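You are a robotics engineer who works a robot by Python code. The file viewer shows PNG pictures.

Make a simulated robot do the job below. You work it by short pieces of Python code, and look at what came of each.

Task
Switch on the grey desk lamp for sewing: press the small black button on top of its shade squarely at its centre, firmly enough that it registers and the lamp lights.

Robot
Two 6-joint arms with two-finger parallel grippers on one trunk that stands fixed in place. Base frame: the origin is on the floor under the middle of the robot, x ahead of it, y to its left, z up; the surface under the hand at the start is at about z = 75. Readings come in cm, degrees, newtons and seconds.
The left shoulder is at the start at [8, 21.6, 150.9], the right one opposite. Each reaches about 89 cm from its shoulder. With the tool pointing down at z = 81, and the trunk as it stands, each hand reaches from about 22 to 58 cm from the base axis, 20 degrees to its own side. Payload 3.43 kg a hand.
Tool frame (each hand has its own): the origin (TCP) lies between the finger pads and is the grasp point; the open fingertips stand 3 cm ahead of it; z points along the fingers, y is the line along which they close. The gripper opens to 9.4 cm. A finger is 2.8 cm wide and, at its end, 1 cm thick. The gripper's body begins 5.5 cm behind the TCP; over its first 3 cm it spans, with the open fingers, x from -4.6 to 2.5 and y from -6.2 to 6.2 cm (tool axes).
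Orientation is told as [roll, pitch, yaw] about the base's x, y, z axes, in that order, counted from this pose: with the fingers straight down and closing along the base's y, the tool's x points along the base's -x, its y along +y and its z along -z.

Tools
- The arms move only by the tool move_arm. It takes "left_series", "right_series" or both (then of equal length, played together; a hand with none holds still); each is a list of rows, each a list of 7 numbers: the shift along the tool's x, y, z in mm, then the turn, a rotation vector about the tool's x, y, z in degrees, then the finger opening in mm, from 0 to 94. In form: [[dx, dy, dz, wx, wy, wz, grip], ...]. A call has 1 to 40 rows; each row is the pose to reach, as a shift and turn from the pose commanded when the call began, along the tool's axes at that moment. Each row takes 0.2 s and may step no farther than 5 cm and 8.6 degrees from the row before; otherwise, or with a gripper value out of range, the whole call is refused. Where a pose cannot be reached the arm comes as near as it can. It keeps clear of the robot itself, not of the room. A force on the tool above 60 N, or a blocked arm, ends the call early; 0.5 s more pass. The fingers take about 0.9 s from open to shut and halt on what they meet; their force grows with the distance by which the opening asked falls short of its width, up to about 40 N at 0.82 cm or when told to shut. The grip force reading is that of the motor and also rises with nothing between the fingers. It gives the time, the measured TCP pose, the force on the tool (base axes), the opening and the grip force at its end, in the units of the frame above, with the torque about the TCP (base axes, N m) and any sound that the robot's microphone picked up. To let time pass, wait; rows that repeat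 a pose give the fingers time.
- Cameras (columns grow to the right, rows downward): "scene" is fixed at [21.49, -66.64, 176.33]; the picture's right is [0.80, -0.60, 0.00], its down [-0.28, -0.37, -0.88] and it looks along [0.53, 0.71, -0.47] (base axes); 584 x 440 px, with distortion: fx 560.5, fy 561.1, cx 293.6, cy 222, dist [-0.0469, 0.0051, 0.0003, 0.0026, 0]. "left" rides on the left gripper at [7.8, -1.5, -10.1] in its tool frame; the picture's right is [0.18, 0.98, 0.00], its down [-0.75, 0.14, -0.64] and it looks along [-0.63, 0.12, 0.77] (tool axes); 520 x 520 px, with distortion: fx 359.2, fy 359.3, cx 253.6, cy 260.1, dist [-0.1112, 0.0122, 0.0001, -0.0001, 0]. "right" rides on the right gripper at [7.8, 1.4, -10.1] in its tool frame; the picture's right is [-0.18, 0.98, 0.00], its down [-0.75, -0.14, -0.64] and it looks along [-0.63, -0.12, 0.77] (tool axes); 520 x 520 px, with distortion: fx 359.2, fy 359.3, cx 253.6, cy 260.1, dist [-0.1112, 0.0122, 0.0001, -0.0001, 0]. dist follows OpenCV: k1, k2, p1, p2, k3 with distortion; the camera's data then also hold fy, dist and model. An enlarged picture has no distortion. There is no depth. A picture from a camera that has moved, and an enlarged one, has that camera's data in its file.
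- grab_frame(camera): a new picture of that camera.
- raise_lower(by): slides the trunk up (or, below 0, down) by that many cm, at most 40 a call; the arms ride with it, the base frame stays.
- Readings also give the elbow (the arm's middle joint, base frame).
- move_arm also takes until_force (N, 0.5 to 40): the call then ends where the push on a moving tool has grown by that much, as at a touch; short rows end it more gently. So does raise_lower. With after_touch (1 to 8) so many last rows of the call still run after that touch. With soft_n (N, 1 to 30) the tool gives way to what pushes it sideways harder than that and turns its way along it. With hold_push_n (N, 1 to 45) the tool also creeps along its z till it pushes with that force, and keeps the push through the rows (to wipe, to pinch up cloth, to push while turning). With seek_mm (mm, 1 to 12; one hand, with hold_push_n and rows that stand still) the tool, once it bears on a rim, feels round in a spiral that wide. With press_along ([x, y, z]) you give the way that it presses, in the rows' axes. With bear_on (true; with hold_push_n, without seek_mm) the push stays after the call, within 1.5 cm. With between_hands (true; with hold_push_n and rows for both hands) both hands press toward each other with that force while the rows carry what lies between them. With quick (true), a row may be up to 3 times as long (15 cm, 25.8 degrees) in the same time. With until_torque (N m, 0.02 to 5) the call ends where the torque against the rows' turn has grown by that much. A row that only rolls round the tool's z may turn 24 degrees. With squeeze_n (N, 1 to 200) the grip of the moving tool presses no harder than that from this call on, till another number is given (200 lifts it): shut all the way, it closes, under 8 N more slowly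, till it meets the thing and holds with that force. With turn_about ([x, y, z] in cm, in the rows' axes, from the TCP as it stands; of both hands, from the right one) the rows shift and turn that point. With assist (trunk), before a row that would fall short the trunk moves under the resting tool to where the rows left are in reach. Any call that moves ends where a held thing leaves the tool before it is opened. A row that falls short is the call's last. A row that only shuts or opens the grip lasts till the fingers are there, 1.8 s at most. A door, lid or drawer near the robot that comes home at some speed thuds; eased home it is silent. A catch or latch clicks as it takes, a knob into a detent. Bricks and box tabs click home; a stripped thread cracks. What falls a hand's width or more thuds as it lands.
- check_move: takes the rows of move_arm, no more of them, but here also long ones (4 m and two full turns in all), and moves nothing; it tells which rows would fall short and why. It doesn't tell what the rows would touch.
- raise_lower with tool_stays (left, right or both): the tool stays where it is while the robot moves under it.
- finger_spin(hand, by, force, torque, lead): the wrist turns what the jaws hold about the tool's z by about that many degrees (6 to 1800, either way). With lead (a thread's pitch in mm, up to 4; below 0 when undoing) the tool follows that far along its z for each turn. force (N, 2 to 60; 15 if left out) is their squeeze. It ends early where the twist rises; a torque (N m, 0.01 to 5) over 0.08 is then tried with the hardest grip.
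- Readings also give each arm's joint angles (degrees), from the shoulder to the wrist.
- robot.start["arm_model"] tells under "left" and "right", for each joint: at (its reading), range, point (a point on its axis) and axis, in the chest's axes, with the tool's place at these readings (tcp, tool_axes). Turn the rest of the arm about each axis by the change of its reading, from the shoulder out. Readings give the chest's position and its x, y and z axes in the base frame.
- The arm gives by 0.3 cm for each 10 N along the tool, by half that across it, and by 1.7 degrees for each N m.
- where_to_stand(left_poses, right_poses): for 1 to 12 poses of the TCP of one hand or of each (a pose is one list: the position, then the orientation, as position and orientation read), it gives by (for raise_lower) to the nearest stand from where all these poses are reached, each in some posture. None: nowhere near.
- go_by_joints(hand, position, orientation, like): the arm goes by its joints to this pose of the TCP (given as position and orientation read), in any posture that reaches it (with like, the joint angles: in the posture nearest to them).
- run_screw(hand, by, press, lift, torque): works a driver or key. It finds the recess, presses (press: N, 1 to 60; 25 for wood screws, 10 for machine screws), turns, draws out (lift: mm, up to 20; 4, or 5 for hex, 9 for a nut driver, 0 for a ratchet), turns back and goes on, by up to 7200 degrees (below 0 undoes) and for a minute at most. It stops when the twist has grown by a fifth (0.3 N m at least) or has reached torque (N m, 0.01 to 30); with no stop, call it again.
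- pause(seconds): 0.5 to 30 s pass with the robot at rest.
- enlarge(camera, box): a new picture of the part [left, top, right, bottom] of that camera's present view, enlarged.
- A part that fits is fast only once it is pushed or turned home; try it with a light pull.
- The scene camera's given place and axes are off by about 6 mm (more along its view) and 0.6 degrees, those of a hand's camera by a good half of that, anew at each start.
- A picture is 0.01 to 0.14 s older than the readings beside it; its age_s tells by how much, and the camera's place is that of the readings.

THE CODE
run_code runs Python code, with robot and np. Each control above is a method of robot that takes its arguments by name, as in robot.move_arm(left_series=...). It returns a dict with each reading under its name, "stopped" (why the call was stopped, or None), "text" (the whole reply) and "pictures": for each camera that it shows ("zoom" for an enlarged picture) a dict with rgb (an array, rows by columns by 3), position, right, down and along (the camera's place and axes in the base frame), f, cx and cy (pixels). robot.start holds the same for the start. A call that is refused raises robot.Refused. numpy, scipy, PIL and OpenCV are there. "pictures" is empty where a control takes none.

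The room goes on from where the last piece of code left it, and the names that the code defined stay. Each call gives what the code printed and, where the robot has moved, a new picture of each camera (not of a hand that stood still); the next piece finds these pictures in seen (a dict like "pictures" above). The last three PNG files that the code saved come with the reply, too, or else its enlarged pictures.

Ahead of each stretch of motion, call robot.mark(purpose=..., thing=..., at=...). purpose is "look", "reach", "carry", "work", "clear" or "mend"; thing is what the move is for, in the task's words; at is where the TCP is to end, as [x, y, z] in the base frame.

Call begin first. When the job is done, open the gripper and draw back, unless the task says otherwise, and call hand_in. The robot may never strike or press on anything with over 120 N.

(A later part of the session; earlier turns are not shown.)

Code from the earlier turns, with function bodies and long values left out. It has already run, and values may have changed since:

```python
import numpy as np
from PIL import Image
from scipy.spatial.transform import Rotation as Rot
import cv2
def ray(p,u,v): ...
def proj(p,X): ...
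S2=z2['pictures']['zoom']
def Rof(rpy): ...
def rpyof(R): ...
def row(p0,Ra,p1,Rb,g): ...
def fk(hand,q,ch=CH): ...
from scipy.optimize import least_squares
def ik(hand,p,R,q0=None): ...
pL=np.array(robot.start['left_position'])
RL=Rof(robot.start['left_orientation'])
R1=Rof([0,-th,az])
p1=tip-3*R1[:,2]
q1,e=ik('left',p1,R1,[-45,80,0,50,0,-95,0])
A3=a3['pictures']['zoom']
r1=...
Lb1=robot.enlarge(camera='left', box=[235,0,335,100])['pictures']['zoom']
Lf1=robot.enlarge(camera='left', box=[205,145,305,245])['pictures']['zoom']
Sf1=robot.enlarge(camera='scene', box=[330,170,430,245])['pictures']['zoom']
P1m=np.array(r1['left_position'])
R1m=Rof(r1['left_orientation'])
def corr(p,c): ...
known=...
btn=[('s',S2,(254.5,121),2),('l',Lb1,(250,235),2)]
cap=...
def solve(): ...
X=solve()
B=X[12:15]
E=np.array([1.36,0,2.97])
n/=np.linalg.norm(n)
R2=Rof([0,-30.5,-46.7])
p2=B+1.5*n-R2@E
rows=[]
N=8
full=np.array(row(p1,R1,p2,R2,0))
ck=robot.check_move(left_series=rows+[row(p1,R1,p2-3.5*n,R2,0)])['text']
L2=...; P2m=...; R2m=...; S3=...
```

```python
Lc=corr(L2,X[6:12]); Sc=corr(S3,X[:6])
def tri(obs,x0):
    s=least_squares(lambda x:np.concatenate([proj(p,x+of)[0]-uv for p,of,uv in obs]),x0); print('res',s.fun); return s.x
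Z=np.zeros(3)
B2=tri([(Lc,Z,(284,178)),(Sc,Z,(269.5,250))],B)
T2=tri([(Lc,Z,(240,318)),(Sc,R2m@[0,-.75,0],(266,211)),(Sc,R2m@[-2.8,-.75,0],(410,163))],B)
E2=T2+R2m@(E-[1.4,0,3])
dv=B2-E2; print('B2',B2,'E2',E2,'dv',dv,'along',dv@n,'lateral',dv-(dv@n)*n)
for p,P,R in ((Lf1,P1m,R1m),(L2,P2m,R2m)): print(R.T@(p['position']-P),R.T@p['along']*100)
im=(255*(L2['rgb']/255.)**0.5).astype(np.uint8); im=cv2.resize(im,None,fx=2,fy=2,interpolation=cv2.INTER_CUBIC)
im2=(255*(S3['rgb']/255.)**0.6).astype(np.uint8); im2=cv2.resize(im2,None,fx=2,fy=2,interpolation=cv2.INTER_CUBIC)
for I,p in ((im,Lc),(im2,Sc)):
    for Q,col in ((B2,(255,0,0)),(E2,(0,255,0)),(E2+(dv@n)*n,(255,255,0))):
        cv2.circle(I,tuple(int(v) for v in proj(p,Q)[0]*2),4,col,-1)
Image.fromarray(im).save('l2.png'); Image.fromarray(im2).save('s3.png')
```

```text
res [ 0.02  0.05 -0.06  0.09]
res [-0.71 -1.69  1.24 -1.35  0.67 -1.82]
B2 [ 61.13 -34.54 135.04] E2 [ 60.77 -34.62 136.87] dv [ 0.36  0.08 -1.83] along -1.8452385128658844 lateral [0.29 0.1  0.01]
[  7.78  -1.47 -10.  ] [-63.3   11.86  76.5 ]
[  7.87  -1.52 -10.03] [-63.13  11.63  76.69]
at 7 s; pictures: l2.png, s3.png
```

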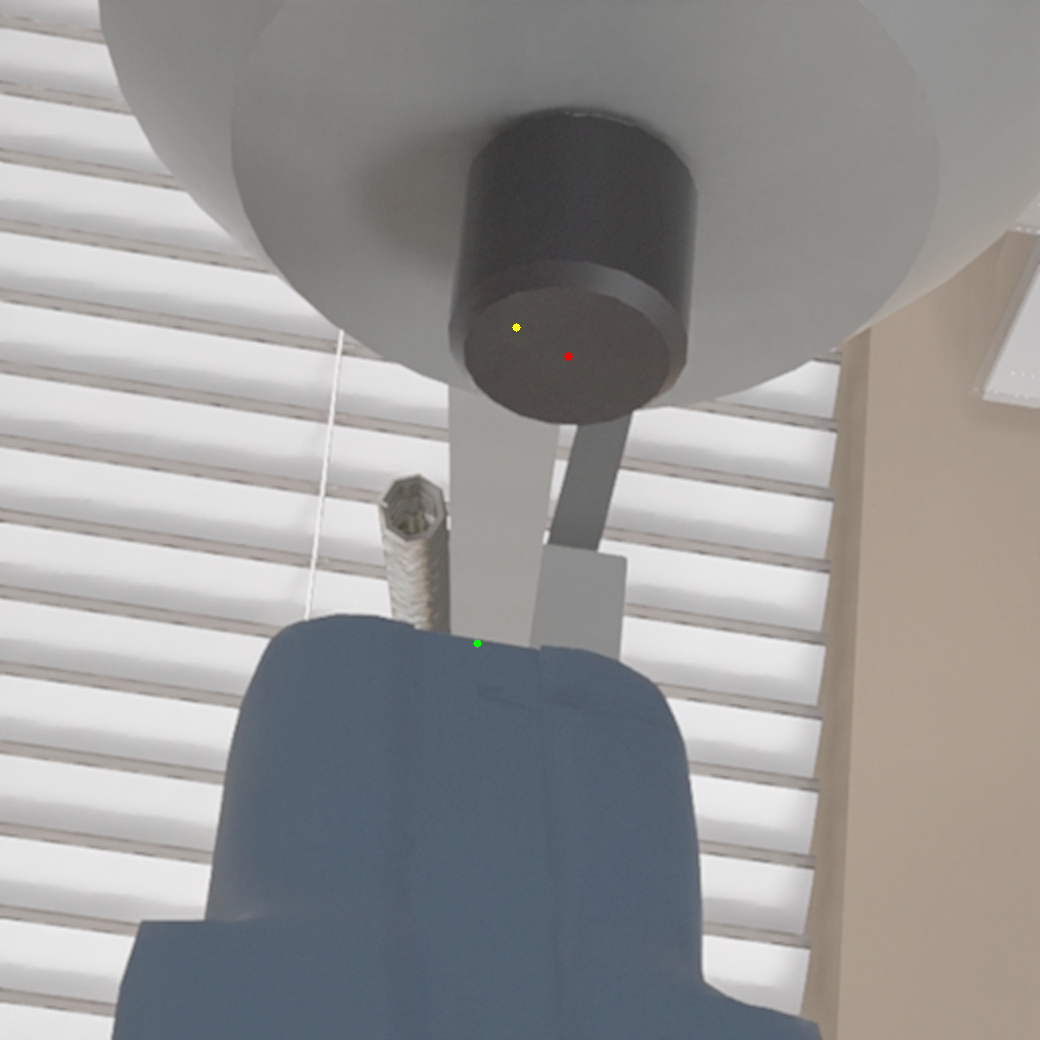

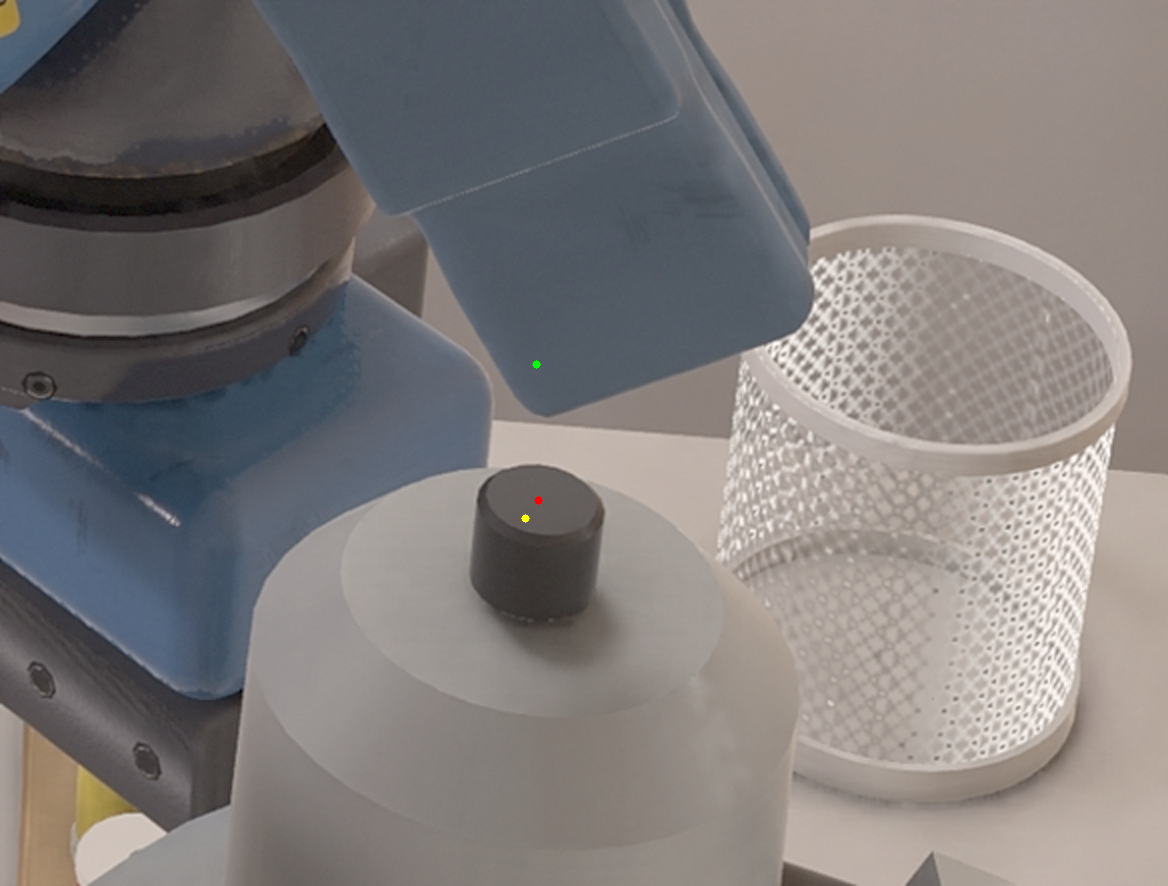

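```python
lat=dv-(dv@n)*n
before={k:robot.grab_frame(camera=k)['pictures'][k]['rgb'].copy() for k in ('scene','right')}
deps=[0.25,0.6,0.95,1.25,1.5,1.7]+list(np.arange(1.85,2.96,0.1))
rows=[row(p2,R2,p2+lat*min(1,d/0.95)-d*n,R2,0) for d in deps]
robot.mark(purpose='work',thing='black button on top of the lamp shade',at=[float(x) for x in p2+lat-2.4*n])
r3=robot.move_arm(left_series=rows,until_force=7); print(r3['text'])
L3=robot.enlarge(camera='left', box=[200,100,320,220])['pictures']['zoom']
S4=robot.enlarge(camera='scene', box=[365,290,462,363])['pictures']['zoom']
Rv=robot.enlarge(camera='right', box=[0,0,400,400])
```

```text
time_s: 11.0
left_position: [60.88, -34.3, 137.53]
left_orientation: [0.0, -30.5, -46.7]
left_wrist_force: [-1.9, 0.8, 6.3]
left_torque: [0.02, 0.04, 0.0]
left_opening: 0.02
left_grasp_force: 31.2
left_joint angles: [-46.6, 76.2, 0.0, 37.5, 0.0, -83.2, 0.0]
left_elbow: [33.01, -4.75, 145.63]
right_position: [68.03, -21.5, 116.27]
right_orientation: [0.0, 0.0, 0.0]
right_wrist_force: [0.3, 0.2, 1.0]
right_torque: [0.02, 0.01, 0.01]
right_opening: 9.41
right_grasp_force: 0.1
right_joint angles: [0.0, 47.4, 0.0, 63.2, 0.0, -110.6, 0.0]
right_elbow: [37.0, -21.73, 129.22]
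left joints allow a turn about the tool's z of: [170.0, -170.0]
trunk travel left (down, up): [-84.0, 0.0]
chest position: [-0.1, 0.17, 150.89]
chest axes: [[1.0, 0.0001, 0.0009], [-0.0001, 1.0, -0.0008], [-0.0009, 0.0008, 1.0]]
heard: click
at 11 s; pictures: scene, left, 063_zoom.png, 064_zoom.png, 065_zoom.png
```

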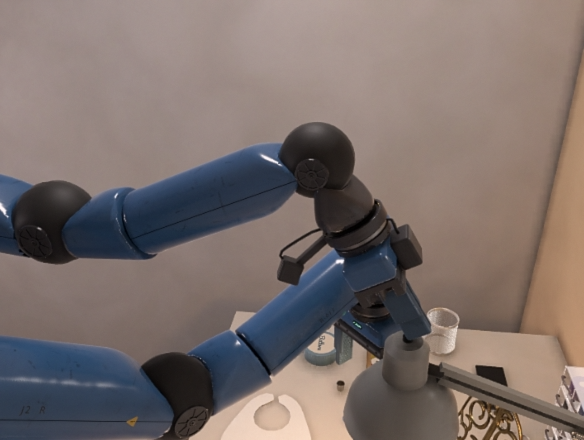

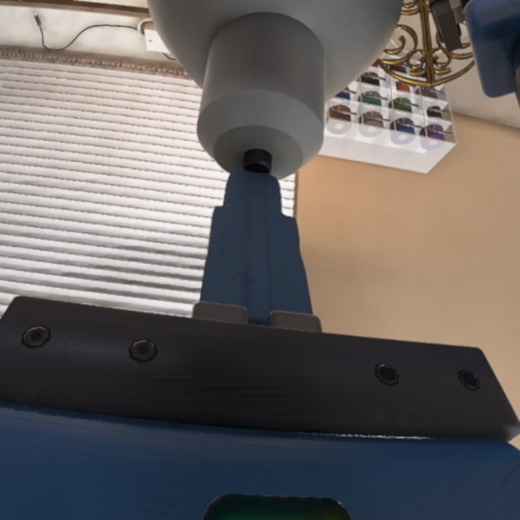

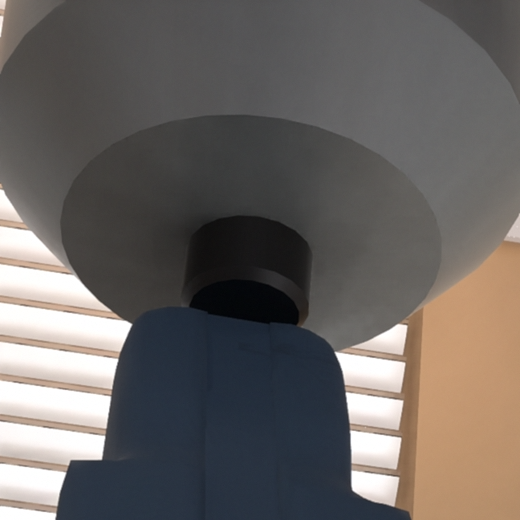

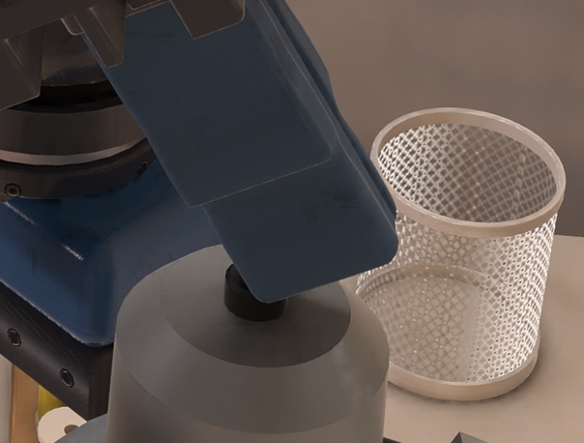

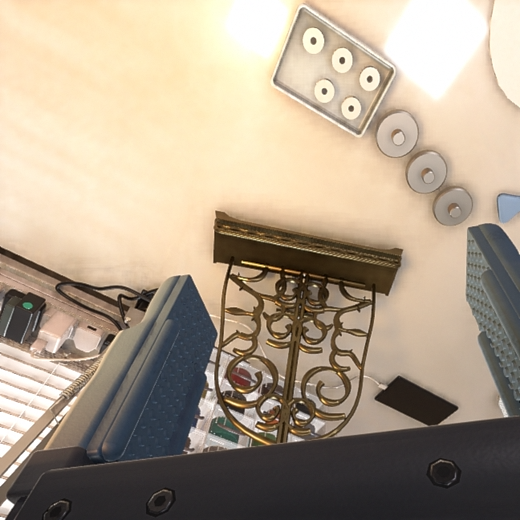

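```python
print(r3['stopped'])
p3=p2+lat-deps[-1]*n
R4=Rof([0,-31,-42.5]); p4=np.array([7.93,21.55,0])+72.5*np.array([np.cos(np.radians(-42.5)),np.sin(np.radians(-42.5)),0]); p4[2]=153
c=p3+9*n; rows=[]; N=10
rv=Rot.from_matrix(R2.T@R4).as_rotvec()
for i in range(1,N+1):
    t=i/N; s=t*t*(3-2*t)
    p=(1-s)**2*p3+2*s*(1-s)*c+s*s*p4
    rows.append(row(p3,R2,p,R2@Rot.from_rotvec(rv*s*s).as_matrix(),float(np.clip(94*(i-3)/6,0,94))))
ck=robot.check_move(left_series=rows)['text']; print(ck)
if 'every row' in ck:
    robot.mark(purpose='clear',thing='black button on top of the lamp shade',at=[float(x) for x in p4])
    r4=robot.move_arm(left_series=rows); print(r4['text'])
    S5=robot.enlarge(camera='scene', box=[375,315,455,375])['pictures']['zoom']
    after={k:robot.grab_frame(camera=k)['pictures'][k]['rgb'].copy() for k in ('scene','right')}
    Image.fromarray(np.hstack([before['right'],after['right']])).save('cmp_right.png')
    Image.fromarray(np.hstack([S2['rgb'],S5['rgb']])).save('cmp_btn.png')
    print(before['right'][:150,:200].mean((0,1)),after['right'][:150,:200].mean((0,1)))
```

```text
None
every row is in reach
time_s: 13.4
left_position: [61.45, -27.58, 153.32]
left_orientation: [-0.1, -30.8, -42.6]
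left_wrist_force: [-0.2, -0.1, -0.5]
left_torque: [-0.03, 0.04, 0.02]
left_opening: 9.44
left_grasp_force: 0.0
left_joint angles: [-42.5, 85.5, 0.0, 48.0, 0.1, -102.5, -0.1]
left_elbow: [34.79, -2.97, 151.76]
right_position: [68.28, -21.65, 116.2]
right_orientation: [0.0, 0.0, 0.0]
right_wrist_force: [0.1, 0.5, -0.1]
right_torque: [0.01, 0.03, 0.03]
right_opening: 9.41
right_grasp_force: 0.1
right_joint angles: [0.0, 47.4, 0.0, 63.2, 0.0, -110.6, 0.0]
right_elbow: [37.0, -21.73, 129.22]
left joints allow a turn about the tool's z of: [170.0, -170.0]
trunk travel left (down, up): [-84.0, 0.0]
chest position: [0.09, -0.05, 150.81]
chest axes: [[1.0, 0.0, -0.0003], [0.0, 1.0, 0.0001], [0.0003, -0.0001, 1.0]]
[149.58 141.87 134.96] [250.9  226.39 189.68]
at 13 s; pictures: scene, left, cmp_right.png, cmp_btn.png
```

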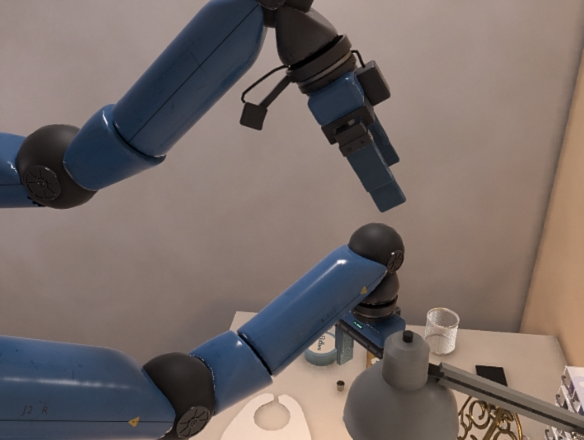

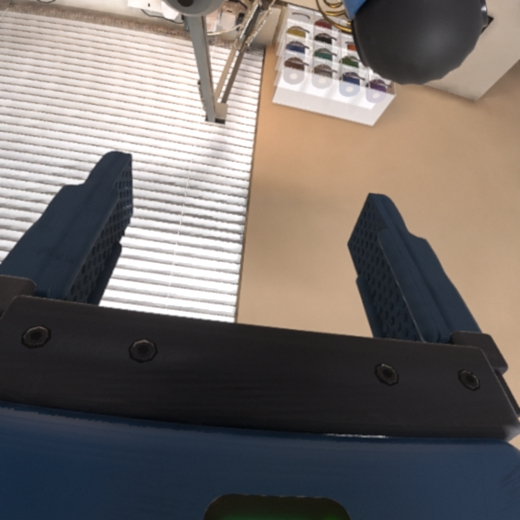

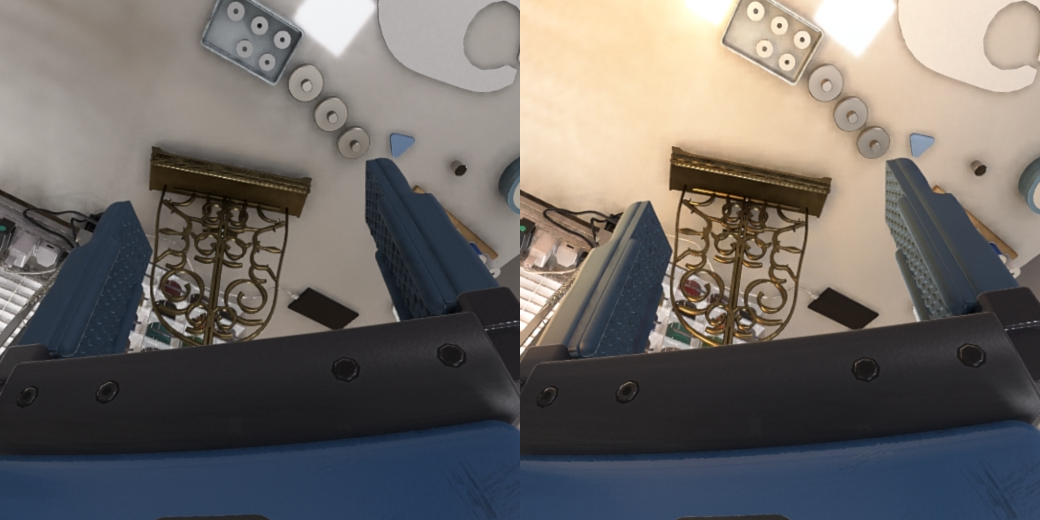

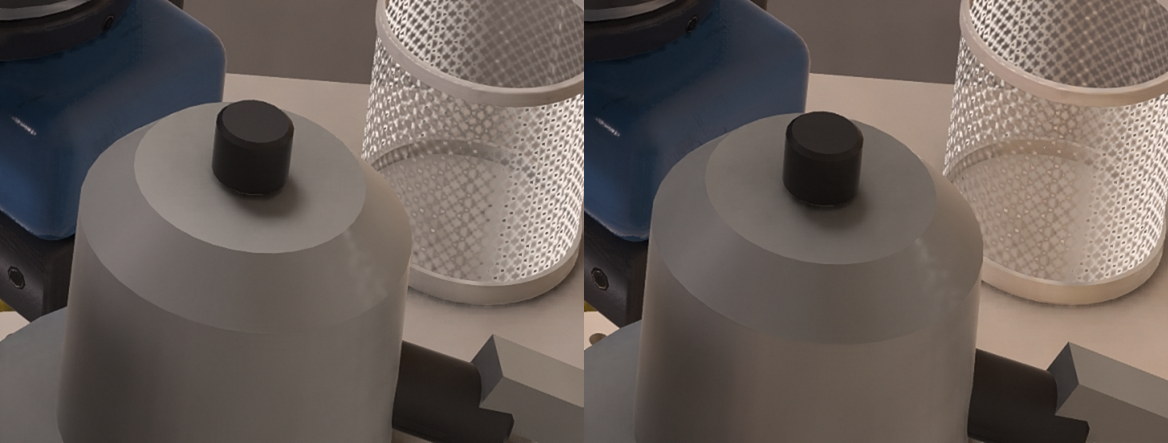

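Request:
hand_in()

```text
Handed in.
```

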